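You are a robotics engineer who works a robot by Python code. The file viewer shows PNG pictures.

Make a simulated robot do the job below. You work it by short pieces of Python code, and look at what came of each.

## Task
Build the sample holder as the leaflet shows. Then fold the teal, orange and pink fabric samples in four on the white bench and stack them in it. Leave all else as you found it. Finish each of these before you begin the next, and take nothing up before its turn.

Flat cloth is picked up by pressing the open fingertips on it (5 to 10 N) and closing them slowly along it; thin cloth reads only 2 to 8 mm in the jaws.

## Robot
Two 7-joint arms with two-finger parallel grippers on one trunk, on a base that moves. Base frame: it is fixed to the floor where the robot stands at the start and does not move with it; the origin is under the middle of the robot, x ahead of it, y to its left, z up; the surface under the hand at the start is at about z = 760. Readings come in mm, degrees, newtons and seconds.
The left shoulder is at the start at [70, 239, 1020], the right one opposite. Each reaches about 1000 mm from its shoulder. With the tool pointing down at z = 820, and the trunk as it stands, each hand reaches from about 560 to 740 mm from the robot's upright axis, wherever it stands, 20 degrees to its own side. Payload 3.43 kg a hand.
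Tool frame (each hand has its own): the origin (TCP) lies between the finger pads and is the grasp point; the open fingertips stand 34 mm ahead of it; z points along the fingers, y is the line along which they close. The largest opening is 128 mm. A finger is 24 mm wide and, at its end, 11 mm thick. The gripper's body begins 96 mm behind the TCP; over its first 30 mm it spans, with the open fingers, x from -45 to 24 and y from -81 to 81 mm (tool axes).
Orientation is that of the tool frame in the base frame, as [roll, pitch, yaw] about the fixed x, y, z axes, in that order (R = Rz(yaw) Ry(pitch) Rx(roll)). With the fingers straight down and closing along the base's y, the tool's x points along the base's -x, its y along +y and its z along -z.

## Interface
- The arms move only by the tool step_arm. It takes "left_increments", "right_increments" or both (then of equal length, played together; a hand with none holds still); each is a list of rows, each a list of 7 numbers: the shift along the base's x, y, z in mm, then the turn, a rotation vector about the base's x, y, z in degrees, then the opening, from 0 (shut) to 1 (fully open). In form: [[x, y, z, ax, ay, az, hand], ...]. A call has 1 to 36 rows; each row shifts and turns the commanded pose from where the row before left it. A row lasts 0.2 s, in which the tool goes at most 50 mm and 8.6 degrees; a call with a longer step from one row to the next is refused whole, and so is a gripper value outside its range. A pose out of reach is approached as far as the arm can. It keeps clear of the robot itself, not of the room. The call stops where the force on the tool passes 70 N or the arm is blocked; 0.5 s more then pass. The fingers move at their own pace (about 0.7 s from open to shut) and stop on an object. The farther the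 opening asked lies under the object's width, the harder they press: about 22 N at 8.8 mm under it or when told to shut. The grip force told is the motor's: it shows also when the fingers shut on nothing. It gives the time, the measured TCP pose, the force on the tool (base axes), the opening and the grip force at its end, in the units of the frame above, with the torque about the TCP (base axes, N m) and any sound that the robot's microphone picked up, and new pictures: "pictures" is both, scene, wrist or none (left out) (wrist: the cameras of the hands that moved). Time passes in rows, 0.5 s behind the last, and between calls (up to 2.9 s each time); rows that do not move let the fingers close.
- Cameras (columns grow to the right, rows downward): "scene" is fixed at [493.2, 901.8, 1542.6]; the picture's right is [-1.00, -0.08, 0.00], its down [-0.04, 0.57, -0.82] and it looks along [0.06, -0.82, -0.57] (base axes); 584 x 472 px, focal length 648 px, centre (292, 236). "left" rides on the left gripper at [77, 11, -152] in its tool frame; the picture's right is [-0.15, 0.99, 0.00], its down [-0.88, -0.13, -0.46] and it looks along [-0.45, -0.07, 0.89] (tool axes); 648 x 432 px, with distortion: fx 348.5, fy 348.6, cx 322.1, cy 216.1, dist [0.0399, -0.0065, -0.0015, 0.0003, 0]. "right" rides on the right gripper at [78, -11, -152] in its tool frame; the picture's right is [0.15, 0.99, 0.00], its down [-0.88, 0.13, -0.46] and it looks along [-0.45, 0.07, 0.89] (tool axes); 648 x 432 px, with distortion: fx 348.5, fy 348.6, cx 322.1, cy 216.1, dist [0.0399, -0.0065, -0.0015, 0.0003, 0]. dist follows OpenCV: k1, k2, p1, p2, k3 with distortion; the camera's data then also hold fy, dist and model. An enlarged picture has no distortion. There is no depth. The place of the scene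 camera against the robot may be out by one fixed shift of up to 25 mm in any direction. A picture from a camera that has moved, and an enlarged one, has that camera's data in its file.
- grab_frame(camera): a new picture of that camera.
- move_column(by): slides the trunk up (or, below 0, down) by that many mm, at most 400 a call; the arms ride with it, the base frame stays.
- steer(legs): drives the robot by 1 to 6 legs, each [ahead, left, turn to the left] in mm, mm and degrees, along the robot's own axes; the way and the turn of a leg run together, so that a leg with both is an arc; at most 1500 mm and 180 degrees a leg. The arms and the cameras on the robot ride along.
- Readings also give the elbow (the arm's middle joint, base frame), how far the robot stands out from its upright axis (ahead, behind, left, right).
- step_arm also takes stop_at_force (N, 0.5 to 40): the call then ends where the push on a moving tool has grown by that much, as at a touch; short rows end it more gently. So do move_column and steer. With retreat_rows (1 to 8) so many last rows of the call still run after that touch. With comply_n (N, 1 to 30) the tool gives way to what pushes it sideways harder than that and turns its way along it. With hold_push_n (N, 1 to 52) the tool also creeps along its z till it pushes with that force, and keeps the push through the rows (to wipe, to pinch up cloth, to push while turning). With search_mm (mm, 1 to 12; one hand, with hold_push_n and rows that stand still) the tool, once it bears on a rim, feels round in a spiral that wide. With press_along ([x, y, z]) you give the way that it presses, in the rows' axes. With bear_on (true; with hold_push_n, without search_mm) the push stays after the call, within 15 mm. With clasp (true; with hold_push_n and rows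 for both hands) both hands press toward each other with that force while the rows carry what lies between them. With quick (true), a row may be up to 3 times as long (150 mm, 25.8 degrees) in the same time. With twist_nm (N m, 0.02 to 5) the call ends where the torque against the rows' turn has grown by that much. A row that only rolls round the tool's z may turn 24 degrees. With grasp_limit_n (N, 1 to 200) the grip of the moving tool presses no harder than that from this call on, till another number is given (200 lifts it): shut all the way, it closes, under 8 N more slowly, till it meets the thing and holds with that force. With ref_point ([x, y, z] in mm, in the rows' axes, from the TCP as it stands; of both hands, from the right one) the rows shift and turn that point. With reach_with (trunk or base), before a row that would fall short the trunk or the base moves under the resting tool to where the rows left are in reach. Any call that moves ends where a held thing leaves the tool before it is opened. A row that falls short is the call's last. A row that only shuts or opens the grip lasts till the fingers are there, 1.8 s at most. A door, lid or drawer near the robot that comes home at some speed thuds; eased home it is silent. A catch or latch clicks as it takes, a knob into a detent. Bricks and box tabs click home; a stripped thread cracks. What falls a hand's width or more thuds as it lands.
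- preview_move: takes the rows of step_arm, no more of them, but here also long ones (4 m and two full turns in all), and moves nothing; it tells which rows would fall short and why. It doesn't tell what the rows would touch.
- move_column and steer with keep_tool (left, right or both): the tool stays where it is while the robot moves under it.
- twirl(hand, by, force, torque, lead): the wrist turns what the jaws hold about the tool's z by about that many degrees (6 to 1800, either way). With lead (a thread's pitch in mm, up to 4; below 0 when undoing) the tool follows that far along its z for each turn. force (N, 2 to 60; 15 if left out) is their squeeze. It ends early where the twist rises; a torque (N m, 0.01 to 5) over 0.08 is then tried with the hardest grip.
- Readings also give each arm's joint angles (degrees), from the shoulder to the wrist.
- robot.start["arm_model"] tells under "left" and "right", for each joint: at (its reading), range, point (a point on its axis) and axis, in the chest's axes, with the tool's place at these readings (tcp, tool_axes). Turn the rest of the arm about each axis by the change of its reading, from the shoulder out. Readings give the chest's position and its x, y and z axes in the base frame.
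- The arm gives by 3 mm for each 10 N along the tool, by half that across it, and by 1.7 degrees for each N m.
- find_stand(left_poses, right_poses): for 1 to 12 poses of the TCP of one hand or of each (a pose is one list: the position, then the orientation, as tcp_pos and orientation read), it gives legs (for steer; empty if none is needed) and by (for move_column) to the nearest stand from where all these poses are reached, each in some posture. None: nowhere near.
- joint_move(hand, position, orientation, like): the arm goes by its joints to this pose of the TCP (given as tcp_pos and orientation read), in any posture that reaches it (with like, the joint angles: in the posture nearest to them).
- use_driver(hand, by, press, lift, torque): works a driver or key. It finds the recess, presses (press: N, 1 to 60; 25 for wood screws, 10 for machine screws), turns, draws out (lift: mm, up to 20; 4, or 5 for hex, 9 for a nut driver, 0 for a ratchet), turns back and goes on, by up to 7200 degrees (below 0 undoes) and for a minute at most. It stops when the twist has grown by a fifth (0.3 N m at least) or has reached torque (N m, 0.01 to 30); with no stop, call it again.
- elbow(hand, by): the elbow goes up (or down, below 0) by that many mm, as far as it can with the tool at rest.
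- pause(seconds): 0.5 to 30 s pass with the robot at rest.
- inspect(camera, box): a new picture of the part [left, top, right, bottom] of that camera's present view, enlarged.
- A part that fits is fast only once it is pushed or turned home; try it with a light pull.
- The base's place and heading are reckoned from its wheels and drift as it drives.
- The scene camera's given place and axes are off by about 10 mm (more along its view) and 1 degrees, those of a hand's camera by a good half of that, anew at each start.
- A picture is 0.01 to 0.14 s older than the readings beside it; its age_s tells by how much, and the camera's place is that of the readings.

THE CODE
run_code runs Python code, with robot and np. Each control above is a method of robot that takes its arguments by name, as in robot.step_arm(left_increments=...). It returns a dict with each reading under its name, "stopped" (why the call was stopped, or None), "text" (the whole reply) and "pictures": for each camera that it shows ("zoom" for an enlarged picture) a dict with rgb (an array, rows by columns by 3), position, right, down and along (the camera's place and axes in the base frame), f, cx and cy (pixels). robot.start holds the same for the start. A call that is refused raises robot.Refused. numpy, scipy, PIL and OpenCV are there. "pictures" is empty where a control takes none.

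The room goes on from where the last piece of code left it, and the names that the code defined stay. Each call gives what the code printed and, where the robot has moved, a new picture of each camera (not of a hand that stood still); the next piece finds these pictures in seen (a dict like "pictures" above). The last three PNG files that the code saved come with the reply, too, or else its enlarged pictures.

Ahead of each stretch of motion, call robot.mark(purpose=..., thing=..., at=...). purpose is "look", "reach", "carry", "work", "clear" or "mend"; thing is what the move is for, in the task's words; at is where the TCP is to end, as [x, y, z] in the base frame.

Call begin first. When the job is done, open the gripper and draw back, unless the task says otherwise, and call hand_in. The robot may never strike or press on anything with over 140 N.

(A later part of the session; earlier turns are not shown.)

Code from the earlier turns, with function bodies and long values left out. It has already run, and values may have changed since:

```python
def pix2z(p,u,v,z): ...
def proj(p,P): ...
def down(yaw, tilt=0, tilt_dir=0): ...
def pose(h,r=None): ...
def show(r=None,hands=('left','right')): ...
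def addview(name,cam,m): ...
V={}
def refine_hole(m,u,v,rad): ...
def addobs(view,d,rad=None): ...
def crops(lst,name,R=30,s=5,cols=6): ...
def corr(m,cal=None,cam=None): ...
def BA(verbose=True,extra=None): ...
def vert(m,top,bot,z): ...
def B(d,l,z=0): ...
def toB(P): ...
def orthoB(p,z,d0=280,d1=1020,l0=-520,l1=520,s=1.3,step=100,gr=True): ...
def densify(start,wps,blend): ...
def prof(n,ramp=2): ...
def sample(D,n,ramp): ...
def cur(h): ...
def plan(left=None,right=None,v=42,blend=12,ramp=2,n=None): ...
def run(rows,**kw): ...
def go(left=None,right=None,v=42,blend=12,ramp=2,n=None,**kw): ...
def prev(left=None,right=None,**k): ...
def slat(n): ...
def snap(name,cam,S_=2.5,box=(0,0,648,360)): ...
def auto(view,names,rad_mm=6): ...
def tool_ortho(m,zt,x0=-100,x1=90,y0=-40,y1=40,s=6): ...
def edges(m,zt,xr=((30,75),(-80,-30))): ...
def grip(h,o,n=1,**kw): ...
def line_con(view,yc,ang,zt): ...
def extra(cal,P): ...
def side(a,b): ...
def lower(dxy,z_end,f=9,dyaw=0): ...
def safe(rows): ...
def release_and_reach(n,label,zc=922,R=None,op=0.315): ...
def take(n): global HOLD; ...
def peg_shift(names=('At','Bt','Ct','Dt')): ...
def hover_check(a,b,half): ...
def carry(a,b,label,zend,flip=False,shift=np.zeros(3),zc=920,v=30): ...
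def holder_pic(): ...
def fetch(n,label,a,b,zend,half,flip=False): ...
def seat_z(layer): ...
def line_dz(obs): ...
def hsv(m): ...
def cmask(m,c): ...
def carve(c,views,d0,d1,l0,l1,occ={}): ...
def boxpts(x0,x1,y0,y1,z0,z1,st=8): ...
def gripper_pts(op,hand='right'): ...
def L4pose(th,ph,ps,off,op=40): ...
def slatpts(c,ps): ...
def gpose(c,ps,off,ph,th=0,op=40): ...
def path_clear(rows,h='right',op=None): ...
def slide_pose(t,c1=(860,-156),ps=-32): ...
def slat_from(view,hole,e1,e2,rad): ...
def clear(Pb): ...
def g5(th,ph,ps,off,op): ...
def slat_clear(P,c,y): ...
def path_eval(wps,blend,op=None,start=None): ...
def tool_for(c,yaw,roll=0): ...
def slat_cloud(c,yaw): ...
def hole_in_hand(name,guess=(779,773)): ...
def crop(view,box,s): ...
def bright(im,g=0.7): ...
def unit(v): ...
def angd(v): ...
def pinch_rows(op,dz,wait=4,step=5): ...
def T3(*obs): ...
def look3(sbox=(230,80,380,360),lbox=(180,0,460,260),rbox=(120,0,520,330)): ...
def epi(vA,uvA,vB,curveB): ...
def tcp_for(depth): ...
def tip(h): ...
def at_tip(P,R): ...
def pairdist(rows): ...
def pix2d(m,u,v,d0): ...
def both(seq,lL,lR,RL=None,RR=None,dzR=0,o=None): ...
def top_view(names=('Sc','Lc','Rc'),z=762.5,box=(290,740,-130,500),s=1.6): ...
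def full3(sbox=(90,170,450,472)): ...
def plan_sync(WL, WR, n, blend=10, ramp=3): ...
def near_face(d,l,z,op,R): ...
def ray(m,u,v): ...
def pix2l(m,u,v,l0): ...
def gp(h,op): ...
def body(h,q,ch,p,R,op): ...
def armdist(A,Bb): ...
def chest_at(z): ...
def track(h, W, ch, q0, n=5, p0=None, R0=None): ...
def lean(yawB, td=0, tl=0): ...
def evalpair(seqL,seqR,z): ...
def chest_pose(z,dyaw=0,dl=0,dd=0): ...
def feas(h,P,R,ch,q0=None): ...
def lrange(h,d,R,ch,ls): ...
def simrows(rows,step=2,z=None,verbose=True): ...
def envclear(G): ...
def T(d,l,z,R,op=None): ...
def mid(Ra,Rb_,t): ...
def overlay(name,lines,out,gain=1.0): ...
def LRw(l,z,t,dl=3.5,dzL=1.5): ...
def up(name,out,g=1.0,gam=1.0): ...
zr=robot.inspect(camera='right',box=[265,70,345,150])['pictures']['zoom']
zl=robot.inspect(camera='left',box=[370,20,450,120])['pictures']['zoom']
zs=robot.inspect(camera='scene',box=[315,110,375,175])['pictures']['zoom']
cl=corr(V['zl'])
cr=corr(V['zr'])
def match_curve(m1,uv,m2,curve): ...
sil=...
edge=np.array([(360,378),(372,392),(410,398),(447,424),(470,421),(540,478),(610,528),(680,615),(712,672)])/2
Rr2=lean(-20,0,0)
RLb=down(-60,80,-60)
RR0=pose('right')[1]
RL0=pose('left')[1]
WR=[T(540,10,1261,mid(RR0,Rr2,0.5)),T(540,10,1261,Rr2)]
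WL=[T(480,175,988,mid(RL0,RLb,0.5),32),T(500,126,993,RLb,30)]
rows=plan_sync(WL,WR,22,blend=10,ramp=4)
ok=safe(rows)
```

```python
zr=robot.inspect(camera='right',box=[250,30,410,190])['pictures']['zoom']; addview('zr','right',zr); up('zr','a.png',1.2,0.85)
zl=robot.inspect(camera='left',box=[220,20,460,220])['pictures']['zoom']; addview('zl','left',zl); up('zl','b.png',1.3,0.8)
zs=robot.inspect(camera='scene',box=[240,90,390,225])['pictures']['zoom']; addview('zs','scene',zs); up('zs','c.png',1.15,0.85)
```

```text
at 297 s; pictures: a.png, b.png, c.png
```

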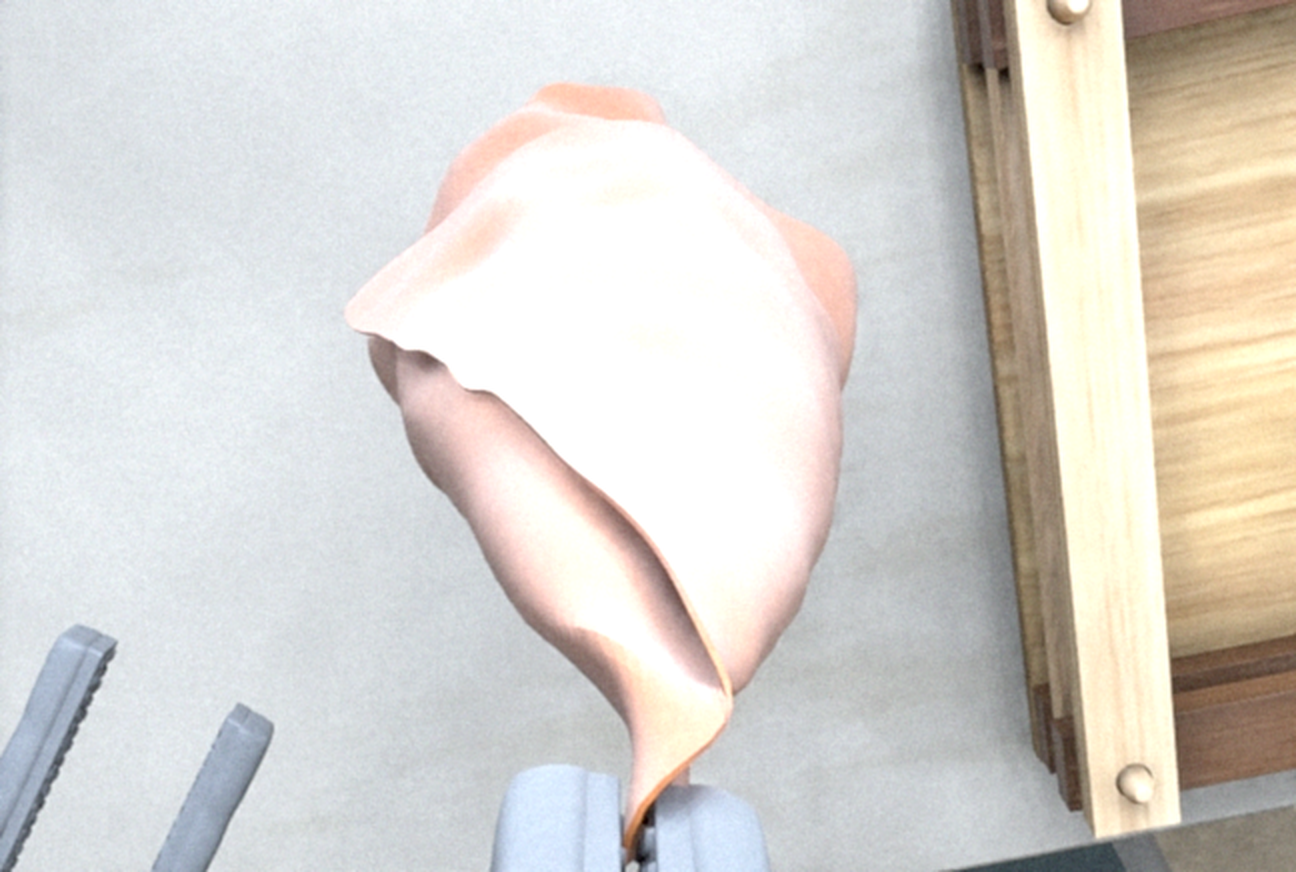

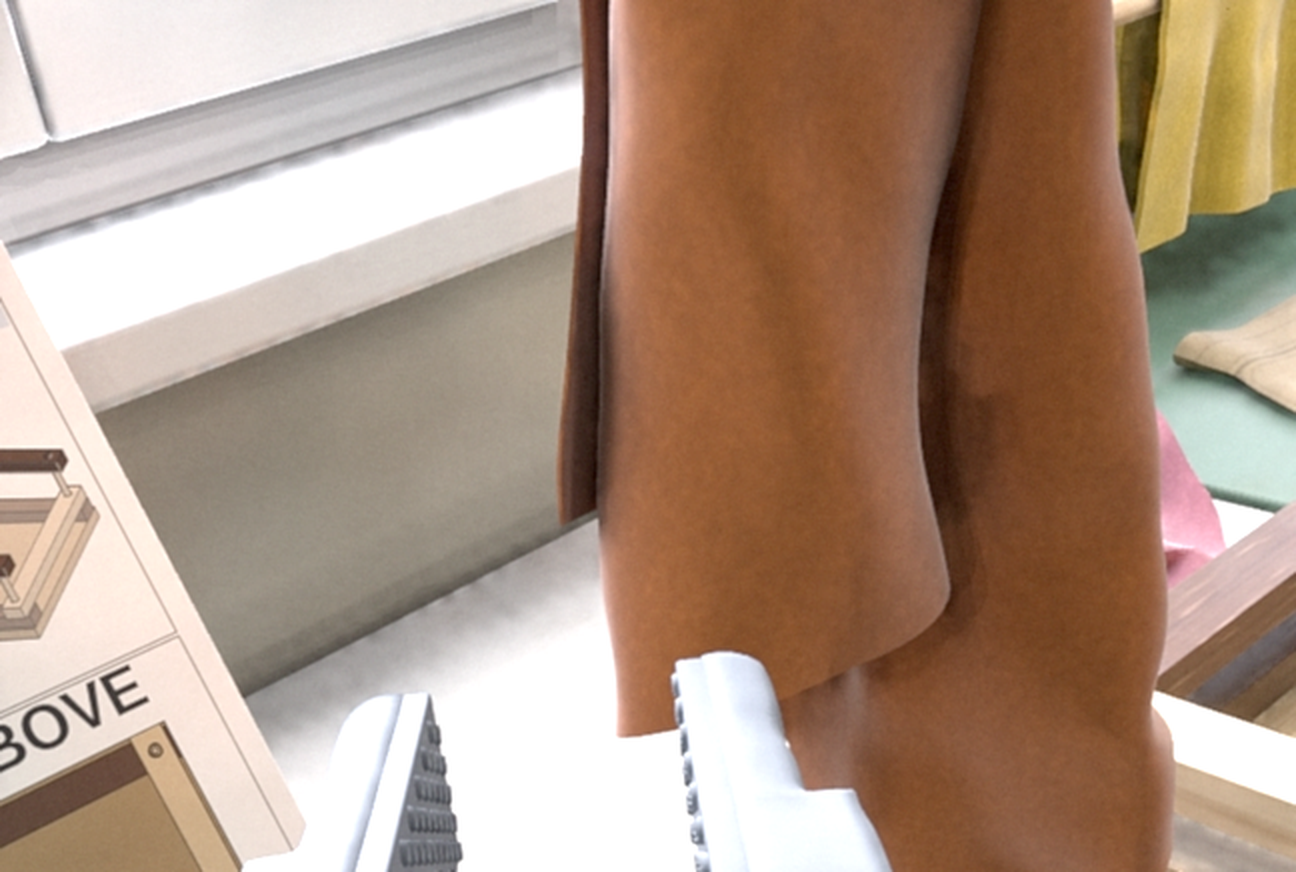

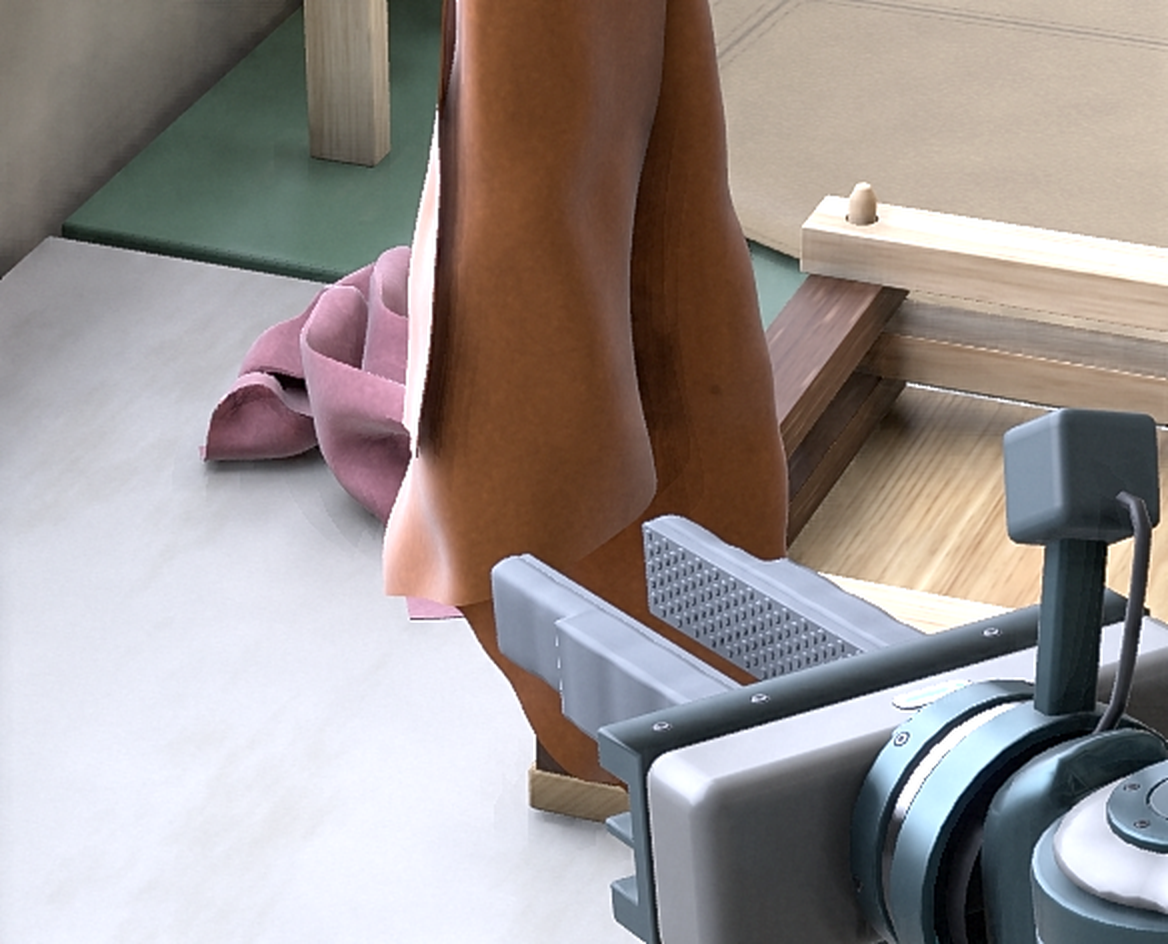

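```python
C=T3(('zr',173,158),('zl',280,262),('zs',208.5,228.5))
cl=corr(V['zl']); cr=corr(V['zr']); cs=corr(V['zs'])
pL,RL=pose('left'); tL=tip('left')
def inL(P): return np.round(RL.T@(P-tL),1)
print('corner in left tool frame (from tips)',inL(C))
edge=np.array([(346,315),(352,330),(395,345),(430,352),(468,388),(495,393),(580,470),(650,545)])/2
for uv in [(279,235),(282,190),(286,140),(290,60)]:
    b,e=match_curve(cl,uv,cr,edge); print('edge',uv,b,e,inL(B(*b)))
bot=np.array([(346,315),(360,290),(425,235),(470,185),(545,130)])/2
for uv in [(290,258),(298,254)]:
    b,e=match_curve(cl,uv,cr,bot); print('bottom',uv,b,e,inL(B(*b)))
bod=np.array([(368,340),(378,375),(398,402),(410,440),(440,490),(470,525),(490,570)])/2
for uv in [(299,262),(301,300),(309,366),(302,150)]:
    b,e=match_curve(cl,uv,cr,bod); print('body',uv,b,e,inL(B(*b)))
print(T3(('zl',309,368),('zs',194,297)))
for uv in [(199,175),(199,200),(205,220),(220,245),(235,262)]: print([inL(pix2z(cr,*uv,z)).tolist() for z in (985,1030)])
```

```text
[569.4  66.  984.3] err [0.9 2.1 2.4]
corner in left tool frame (from tips) [ 8.  -0.  91.5]
edge (279, 235) [569.7  64.8 992. ] 0.6 [15.7  0.8 91.2]
edge (282, 190) [ 568.3   61.8 1007.8] 0.2 [31.4  4.1 89.3]
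edge (286, 140) [ 568.4   57.1 1023.5] 0.3 [47.4  7.7 89.6]
edge (290, 60) [ 569.2   50.5 1047. ] 0.4 [71.3 12.3 90.3]
bottom (290, 258) [575.2  56.8 978.3] 0.5 [  3.8   3.2 102.8]
bottom (298, 254) [578.8  49.7 976.2] 0.4 [  3.    6.2 110.4]
body (299, 262) [562.7  62.9 982.5] 1.2 [ 5.6  6.7 88.8]
body (301, 300) [561.5  65.3 968.5] 2.3 [-8.6  5.6 88.8]
body (309, 366) [558.   68.5 942.4] 0.7 [-35.2   5.3  88.8]
body (302, 150) [ 561.1   56.8 1021.1] 0.4 [44.  12.6 84.8]
[588.3  44.  923.5] err [5.9 5.9]
[ 569.2 -154.8  923.5]
[[8.3, 14.2, 90.3], [54.0, 15.3, 90.3]]
[[6.6, 19.0, 80.6], [52.5, 19.7, 81.6]]
[[5.4, 25.4, 74.0], [51.4, 25.5, 75.7]]
[[4.1, 36.7, 67.4], [50.2, 35.6, 69.7]]
[[3.4, 46.4, 63.8], [49.6, 44.4, 66.5]]
at 297 s; pictures: none, as the robot has not moved
```

```python
p0,R0=pose('left')
W=[(p0+R0@np.array([14,-9.5,66]),R0,30/128),(p0+R0@np.array([14,-9.5,104]),R0,30/128)]
rows=plan(left=W,v=14,blend=5,ramp=2); print(len(rows['left']))
run(rows); show(hands=('left',))
zr=robot.inspect(camera='right',box=[250,50,370,170])['pictures']['zoom']; addview('zr','right',zr)
zl=robot.inspect(camera='left',box=[250,100,430,240])['pictures']['zoom']; addview('zl','left',zl); up('zl','b.png',1.3,0.8); up('zr','a.png',0.9,1.2)
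```

```text
10
t 298.9 stopped None chest z 1404.0
  left [556.7, -106.8, 994.0] [178.2, -79.9, -58.3] F [-1.1, 6.0, -0.3] T [-0.29, -0.17, -0.25] open 30.2 grip 0.1 q [41.5, 27.6, -85.1, 101.6, 140.5, 15.5, 86.4] el [334.0, 409.0, 1110.0]
at 299 s; pictures: scene, left, b.png, a.png
```

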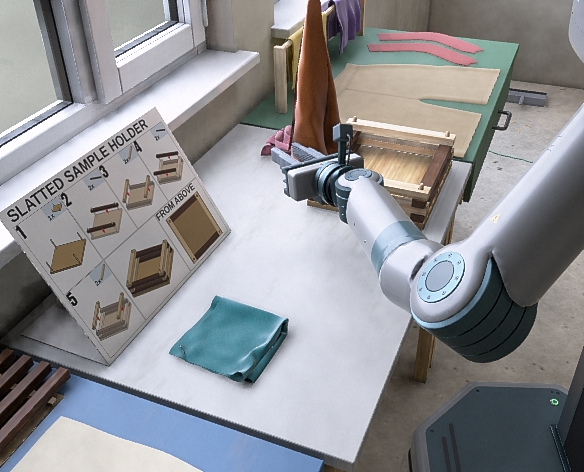

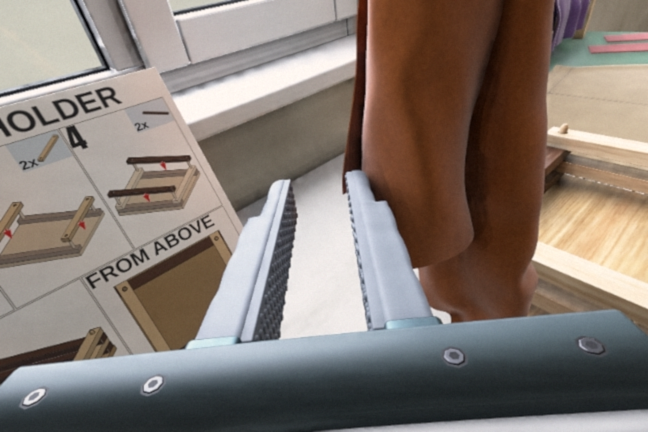

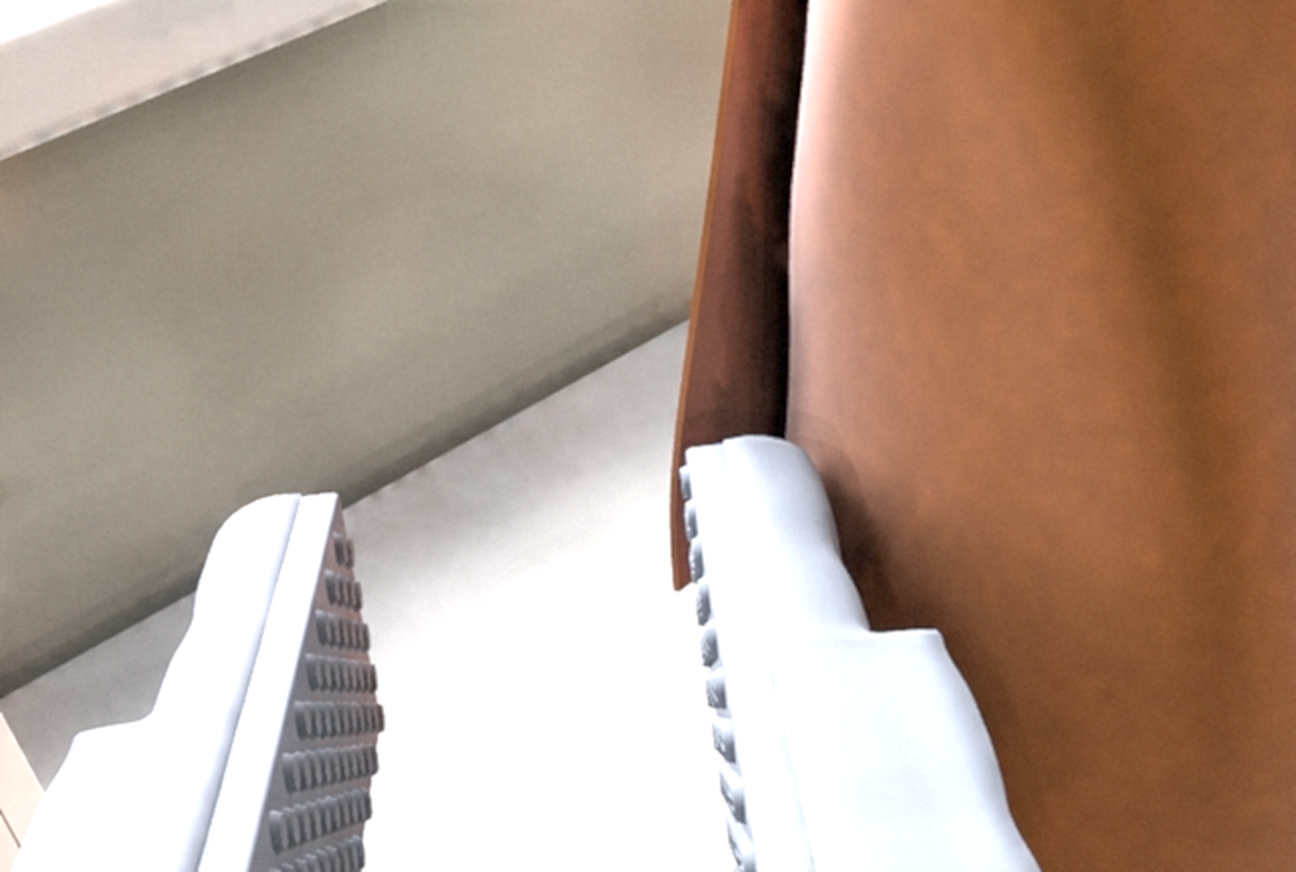

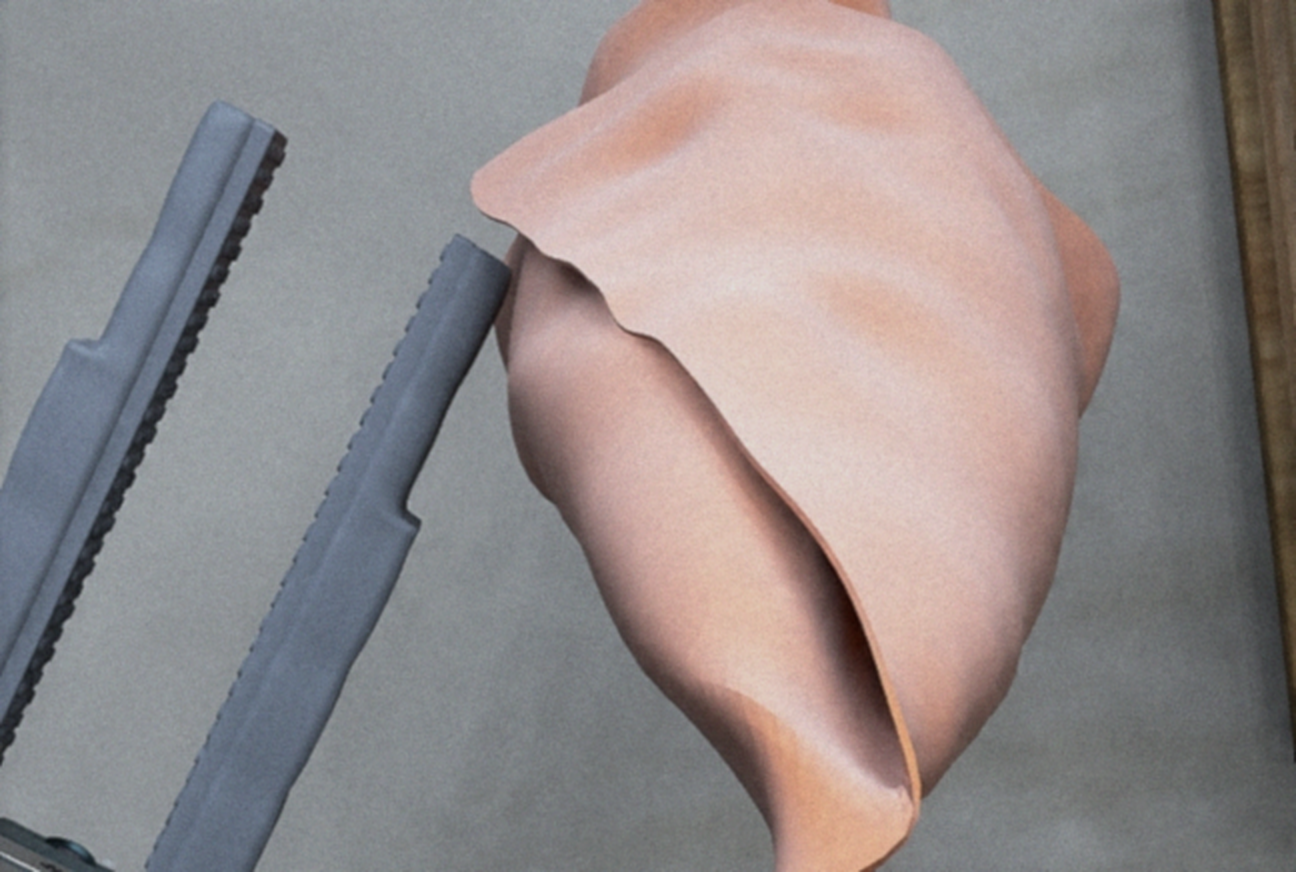

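```python
RLc=down(-88,80,-88)
u2=np.array([np.cos(np.radians(-68.5)),np.sin(np.radians(-68.5))]); n2=np.array([-u2[1],u2[0]])
c=np.array([569.4,66.0])-u2*30+n2*12
rows=plan(left=[T(c[0],c[1],993,RLc,28)],v=12,ramp=2); print(len(rows['left']), np.round(toB(tip('left')),1), c)
simrows(rows)
if safe(rows):
    robot.mark(purpose='mend',thing='orange fabric sample (second corner)',at=T(575,62,990,RLc)[0].tolist())
    run(rows); show(hands=('left',))
```

```text
14 [585.8  63.4 988. ] [569.6  98.3]
rows 14 armdist [np.float64(202.0), 0, array([355., 297., 395., 202.])] ik err {'left': np.float64(0.0), 'right': 0} env {'left': 199, 'right': 308} q end {'left': [45, 29, -76, 84, 143, -33, 82], 'right': [112, 40, -97, 117, -72, 89, 115]}
t 305.6 stopped None chest z 1404.0
  left [568.7, -63.2, 999.0] [-179.1, -80.0, -88.7] F [-1.6, 5.0, 1.0] T [-0.04, -0.16, 0.38] open 28.4 grip 0.0 q [44.0, 29.1, -74.5, 85.4, 141.0, -32.4, 83.5] el [347.0, 421.0, 1130.0]
at 306 s; pictures: scene, left
```

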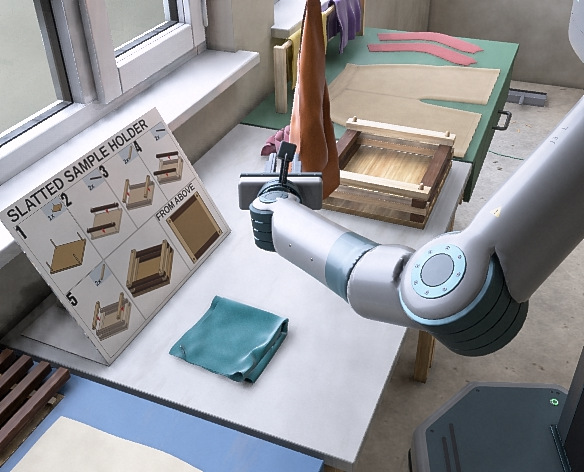

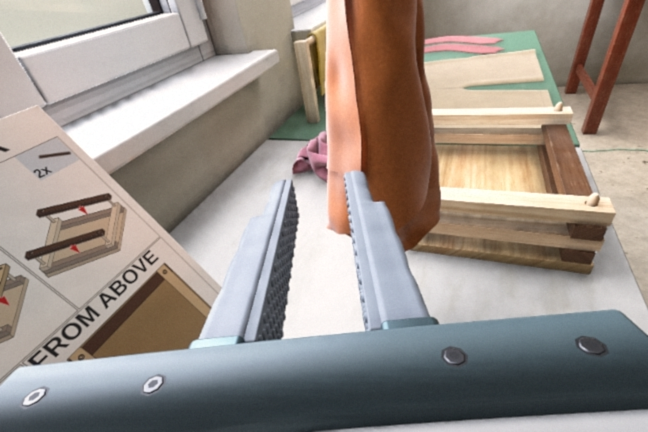

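```python
zr=robot.inspect(camera='right',box=[230,50,350,170])['pictures']['zoom']; addview('zr','right',zr)
zl=robot.inspect(camera='left',box=[250,90,430,230])['pictures']['zoom']; addview('zl','left',zl); up('zl','b.png',1.3,0.8); up('zr','a.png',0.9,1.2)
zs=robot.inspect(camera='scene',box=[255,110,345,190])['pictures']['zoom']; addview('zs','scene',zs); up('zs','c.png',1.15,0.85)
```

```text
at 308 s; pictures: b.png, a.png, c.png
```

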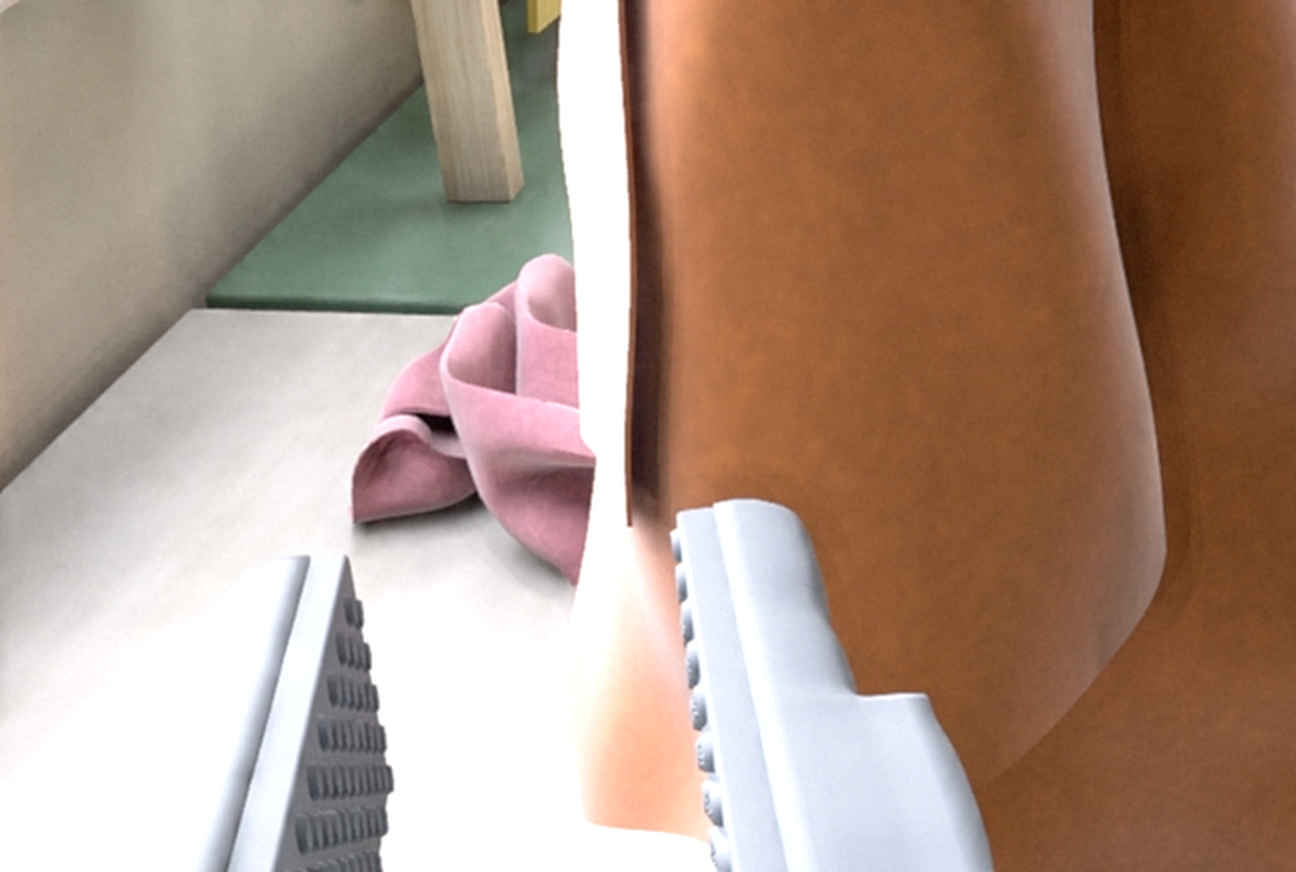

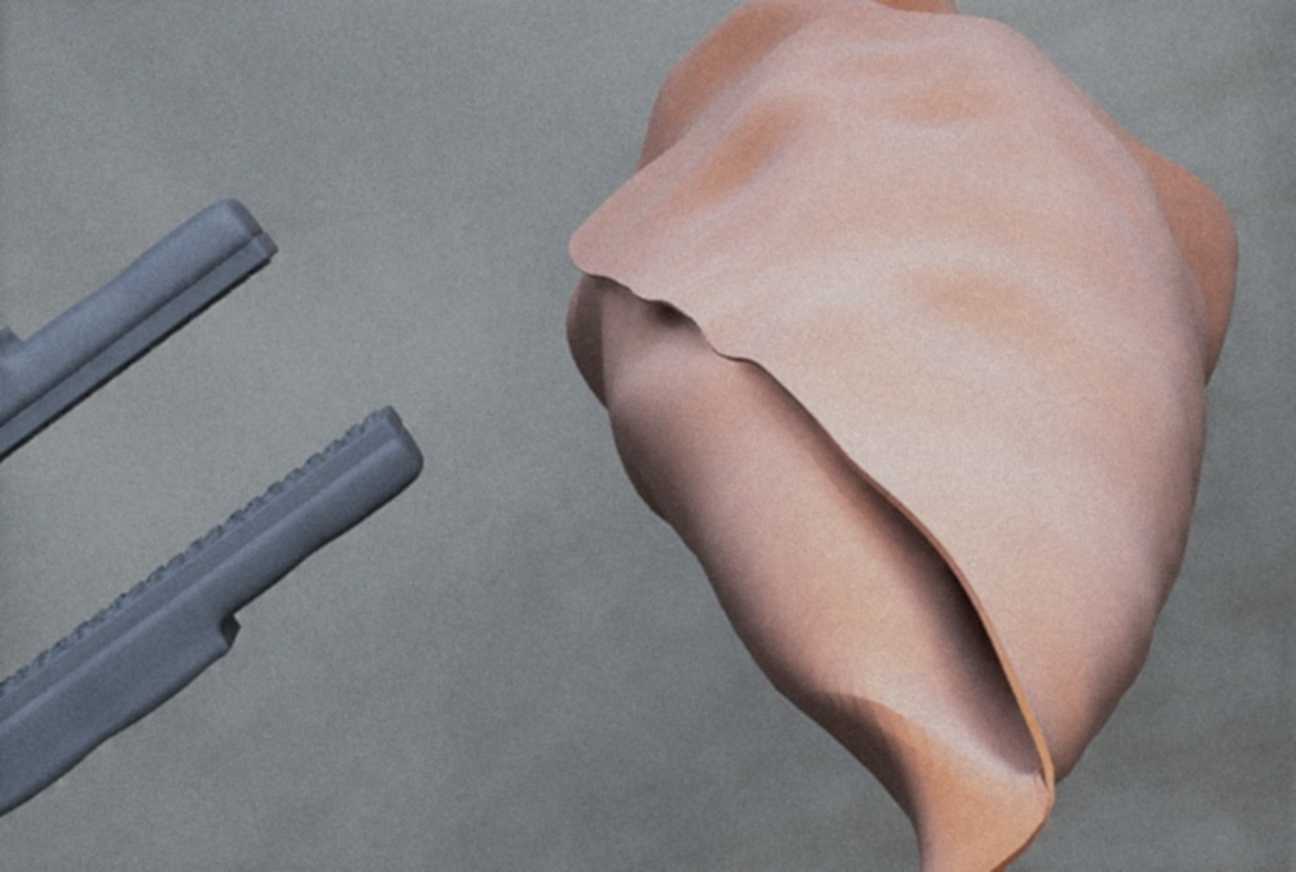

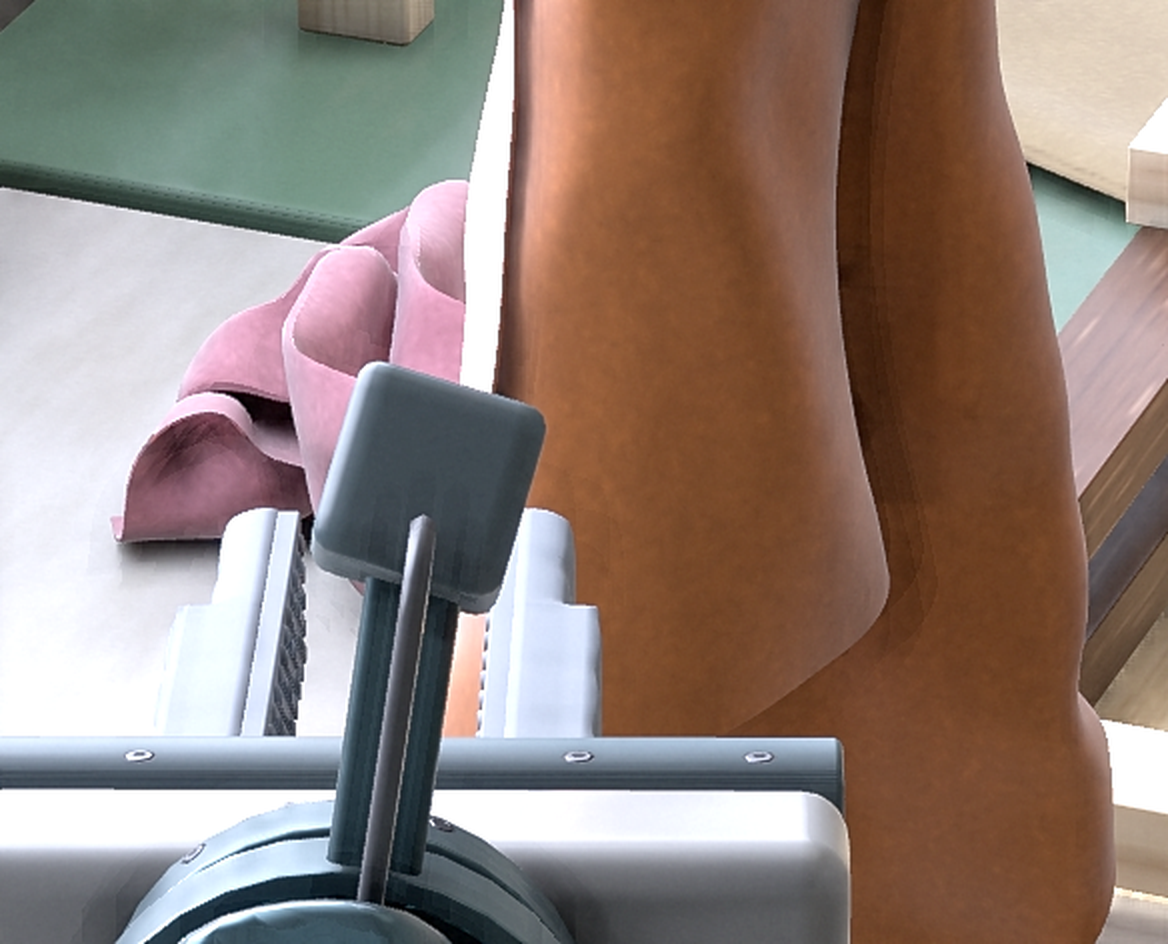

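```python
C=T3(('zr',286,126),('zl',315,262))
cl=corr(V['zl']); cr=corr(V['zr']); cs=corr(V['zs'])
pL,RL=pose('left'); tL=tip('left')
print('corner',inL(C))
edge=np.array([(570,248),(578,270),(610,280),(640,298),(672,303),(720,355),(755,362),(860,470)])/2
for uv in [(314,225),(316,170),(316,110),(311,10)]:
    b,e=match_curve(cl,uv,cr,edge); print('edge',uv,b,e,inL(B(*b)))
bot=np.array([(570,248),(585,220),(640,168),(700,120),(760,65),(840,10)])/2
for uv in [(303,235),(291,220)]:
    b,e=match_curve(cl,uv,cr,bot); print('bottom',uv,b,e,inL(B(*b)))
sk=np.array([(580,280),(567,320),(575,360),(607,408)])/2
for uv in [(293,411),(320,415),(348,418)]:
    b,e=match_curve(cl,uv,cr,sk); print('skirt',uv,b,e,inL(B(*b)))
for uv in [(301,150),(303,200),(312,230),(333,260)]: print([inL(pix2z(cr,*uv,z)).tolist() for z in (960,985)])
```

```text
[572.8  60.  981.8] err [1.5 1.5]
corner [-4.6 11.5 38.9]
edge (314, 225) [574.   58.9 989.9] 4.0 [ 3.7 10.8 39. ]
edge (316, 170) [ 572.8   56.8 1001.8] 0.3 [15.6 12.6 38.4]
edge (316, 110) [ 572.1   54.6 1014.2] 0.3 [28.2 14.1 38. ]
edge (311, 10) [ 572.6   49.7 1032.8] 0.6 [47.3 15.3 39.5]
bottom (303, 235) [590.1  27.7 968.6] 0.1 [-11.3   7.4  77.1]
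bottom (291, 220) [594.5  23.6 970.3] 6.3 [-8.6  4.8 82.2]
skirt (293, 411) [579.5  72.5 948.7] 54.6 [-38.8   0.7  35.7]
skirt (320, 415) [574.2  69.7 946. ] 36.7 [-41.3   6.7  36.8]
skirt (348, 418) [568.4  67.  943.9] 18.2 [-43.3  13.1  37.5]
[[-26.7, 23.4, 38.9], [-1.3, 21.9, 38.6]]
[[-28.3, 37.8, 29.5], [-2.9, 35.5, 29.7]]
[[-28.9, 48.3, 26.1], [-3.4, 45.4, 26.5]]
[[-28.8, 61.4, 26.2], [-3.4, 57.8, 26.6]]
at 308 s; pictures: none, as the robot has not moved
```

```python
p0,R0=pose('left')
W=[(p0+R0@np.array(v,float),R0,28/128) for v in [(-20,-20,24),(-24,-22,52),(-24,8,52)]]
rows=plan(left=W,v=12,blend=6,ramp=2); print(len(rows['left']))
run(rows); show(hands=('left',))
```

```text
10
t 310.2 stopped None chest z 1404.1
  left [563.4, -110.5, 966.1] [-179.1, -80.0, -88.6] F [-1.4, 5.5, -0.3] T [-0.27, -0.16, 0.33] open 28.4 grip 0.1 q [40.4, 22.3, -72.2, 79.5, 135.9, -32.6, 83.4] el [342.0, 373.0, 1100.0]
at 310 s; pictures: scene, left
```

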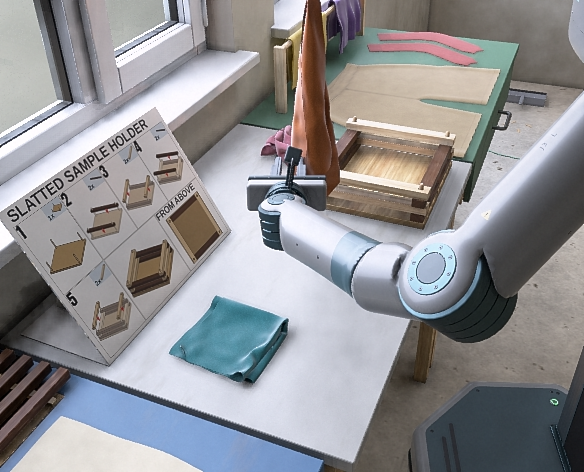

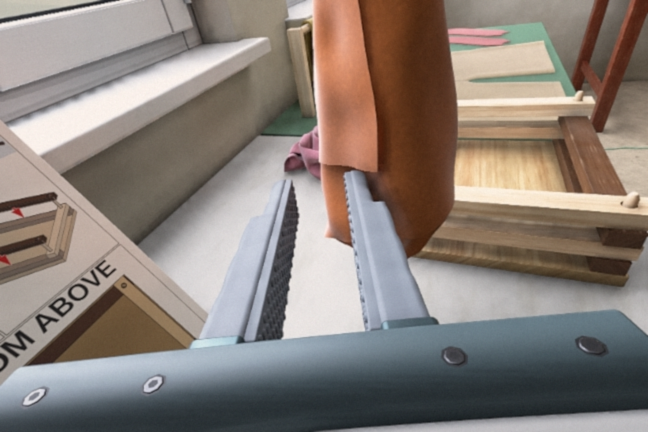

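```python
zr=robot.inspect(camera='right',box=[250,50,370,170])['pictures']['zoom']; addview('zr','right',zr)
zl=robot.inspect(camera='left',box=[250,90,430,230])['pictures']['zoom']; addview('zl','left',zl); up('zl','b.png',1.0,0.9); up('zr','a.png',0.9,1.2)
```

```text
at 311 s; pictures: b.png, a.png
```

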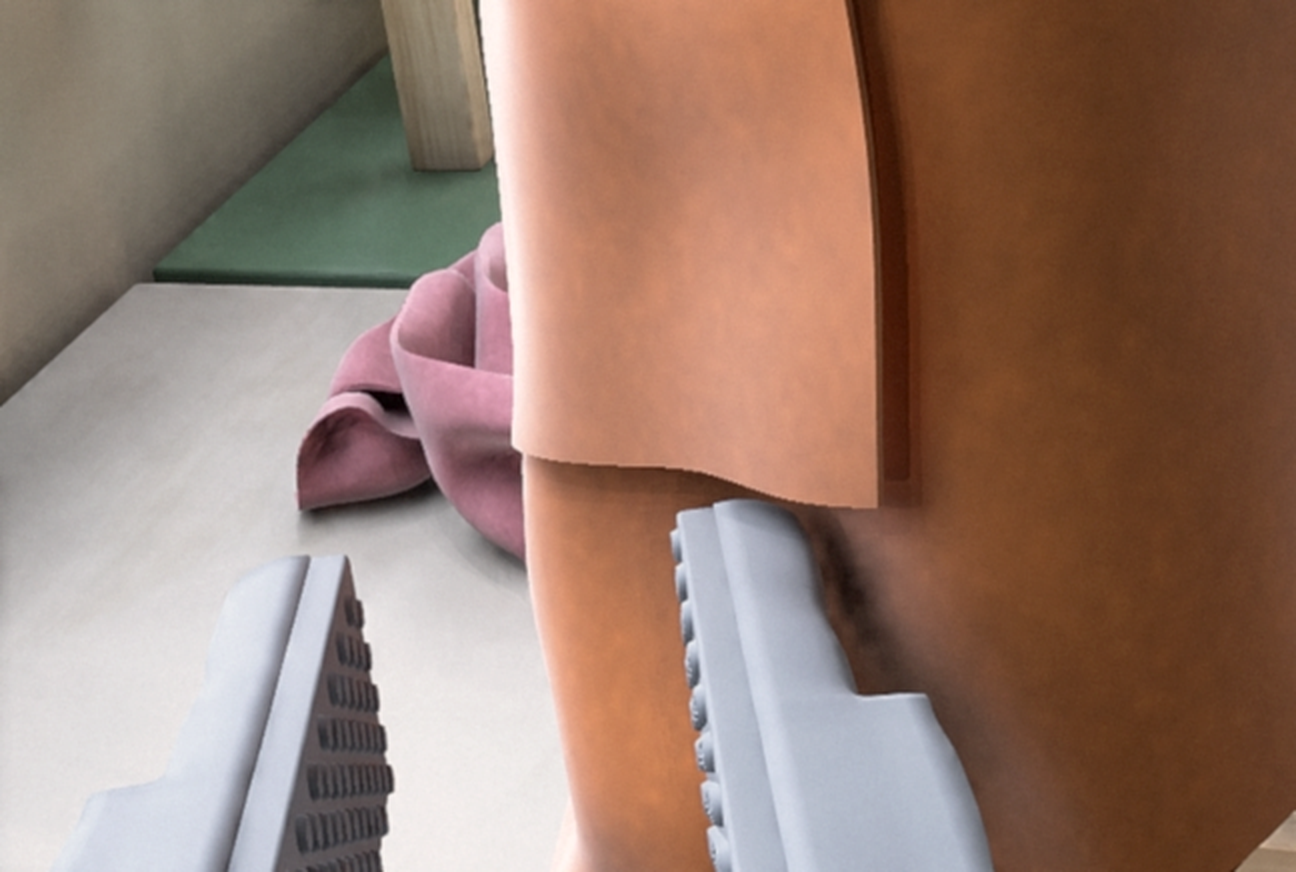

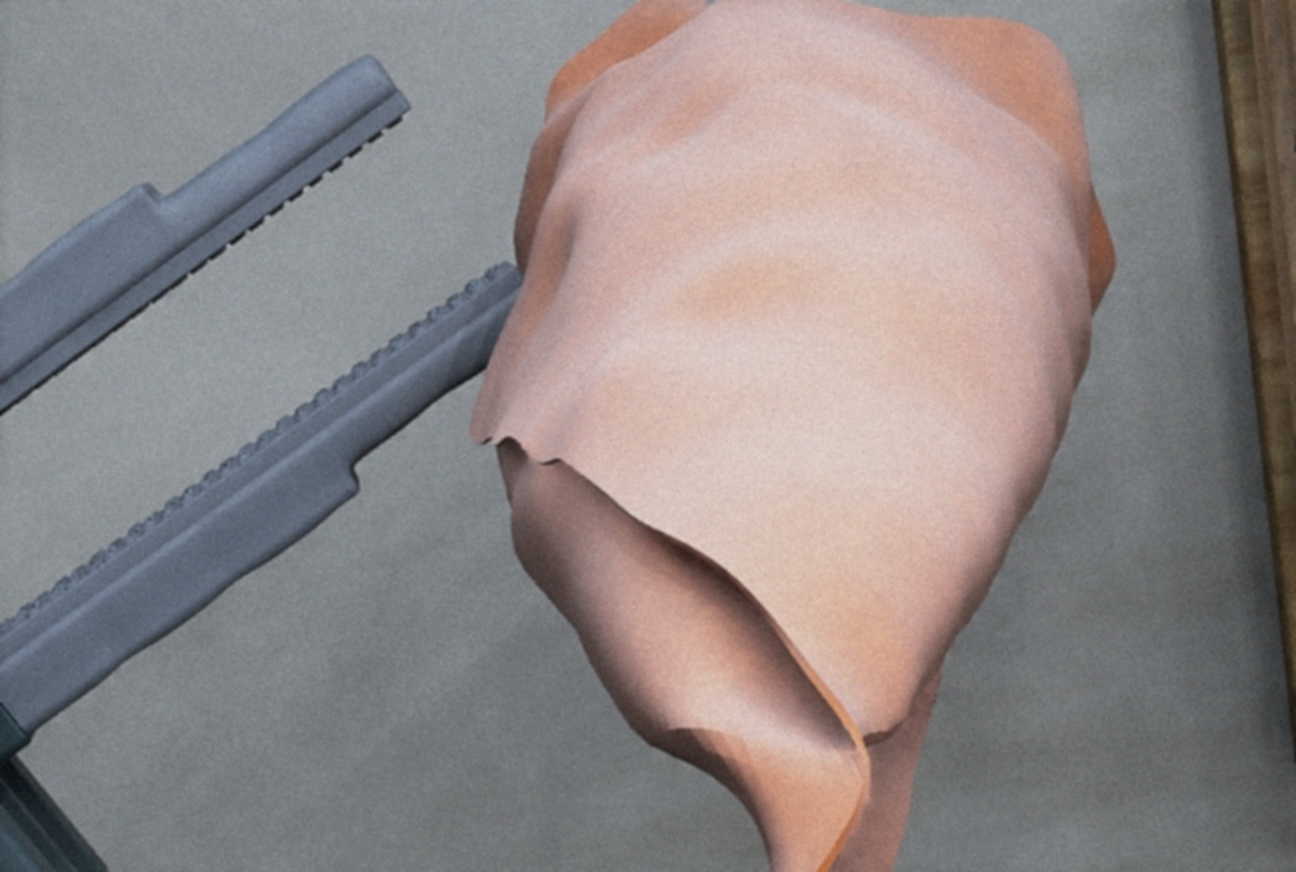

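```python
RL0=pose('left')[1]; RLp=lean(-136,0,0); tb=toB(tip('left'))
WL=[T(580,90,965,RL0,26),T(520,200,990,mid(RL0,RLp,0.3),24),T(470,280,990,mid(RL0,RLp,0.6),22),T(460,300,980,mid(RL0,RLp,0.75),20)]
WR=[T(540,10,1261,Rr2),T(565,40,1255,Rr2),T(625,120,1215,Rr2),T(655,160,1172,Rr2)]
rows1=plan_sync(WL,WR,18,blend=15,ramp=3)
print({h:(np.linalg.norm(a[:,:3],axis=1).max(),np.linalg.norm(a[:,3:6],axis=1).max()) for h,a in rows1.items()})
simrows(rows1); ok=safe(rows1); print(ok)
if ok:
    robot.mark(purpose='mend',thing='orange fabric sample (lay the roll down to get its second corner)',at=T(410,-45,930,Rr2)[0].tolist())
    run(rows1); show()
```

```text
{'left': (np.float64(22.407235543009755), np.float64(6.298976097343909)), 'right': (np.float64(22.405211749307114), np.float64(0.13112977253574506))}
rows 18 armdist [np.float64(191.0), 17, array([271., 206., 259., 191.])] ik err {'left': np.float64(0.0), 'right': np.float64(0.0)} env {'left': 190, 'right': 195} q end {'left': [77, 41, -98, 103, 94, -63, 97], 'right': [100, 19, -101, 82, -80, 84, 101]}
True
t 315.3 stopped None chest z 1403.9
  left [538.6, 141.1, 1012.3] [-170.4, -18.7, -142.9] F [-0.4, 1.9, 0.4] T [-0.32, -0.16, 0.13] open 20.8 grip 0.1 q [77.8, 41.3, -99.3, 104.1, 94.2, -62.8, 97.5] el [404.0, 498.1, 1327.0]
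  right [670.2, -67.3, 1206.0] [-179.9, -0.1, -39.9] F [-5.3, -0.2, -3.4] T [-0.05, -0.94, -0.08] open 1.8 grip 4.0 q [100.0, 19.4, -99.8, 83.2, -80.2, 84.5, 102.4] el [480.0, -351.0, 1471.0]
at 315 s; pictures: scene, right, left
```

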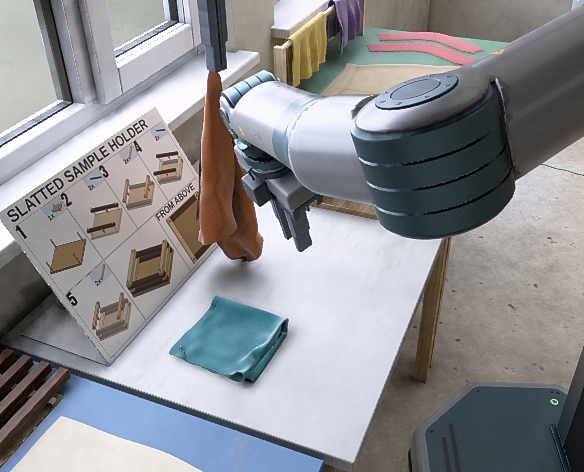

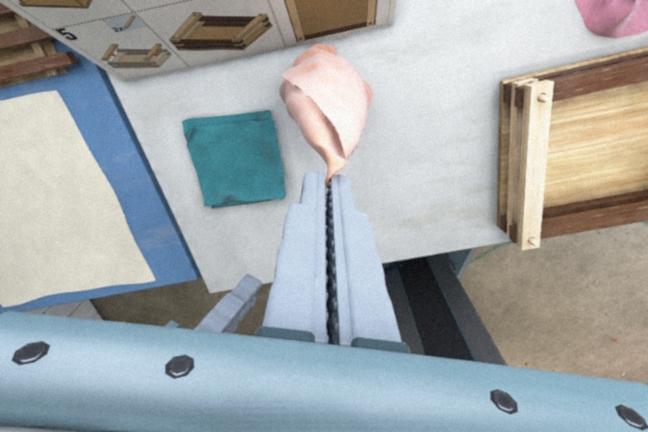

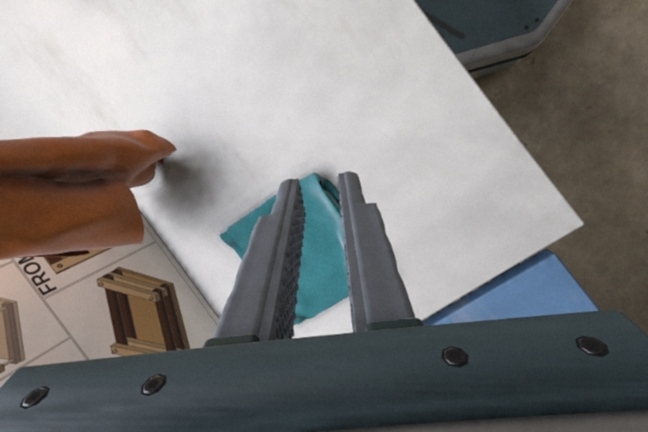

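```python
RL0=pose('left')[1]
WL=[T(462,298,978,mid(RL0,RLp,0.2),20),T(485,265,955,mid(RL0,RLp,0.6),20),T(530,190,905,mid(RL0,RLp,0.95),20),T(560,125,870,RLp,20)]
WR=[T(605,118,1105,Rr2),T(505,35,985,Rr2),T(432,-25,890,Rr2),T(400,-50,850,Rr2)]
rows1=plan_sync(WL,WR,20,blend=15,ramp=3)
print({h:(np.linalg.norm(a[:,:3],axis=1).max(),np.linalg.norm(a[:,3:6],axis=1).max()) for h,a in rows1.items()})
simrows(rows1,step=1); ok=safe(rows1); print(ok)
if ok:
    run(rows1); show()
```

```text
{'left': (np.float64(27.905281565121292), np.float64(1.878658166442594)), 'right': (np.float64(28.487157979365172), np.float64(0.12741856014182834))}
rows 20 armdist [np.float64(65.0), 17, array([140., 133.,  90.,  65.])] ik err {'left': np.float64(0.0), 'right': np.float64(0.0)} env {'left': 178, 'right': 50} q end {'left': [73, 3, -108, 77, 77, -69, 104], 'right': [69, 39, -120, 127, -132, 68, 140]}
True
t 322.4 stopped None chest z 1403.9
  left [569.4, -69.0, 903.9] [179.9, -0.1, -155.8] F [-0.7, 1.1, -0.3] T [-0.21, -0.17, 0.04] open 20.8 grip 0.1 q [73.2, 3.3, -107.5, 77.8, 76.3, -69.0, 104.0] el [478.0, 233.0, 1270.0]
  right [360.5, -180.0, 883.5] [179.8, 0.2, -39.4] F [-5.3, -0.9, -2.8] T [0.06, -0.95, -0.07] open 1.8 grip 4.2 q [70.2, 37.9, -121.7, 127.1, -131.7, 68.1, 141.6] el [398.0, -481.0, 1268.0]
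at 322 s; pictures: scene, right, left
```

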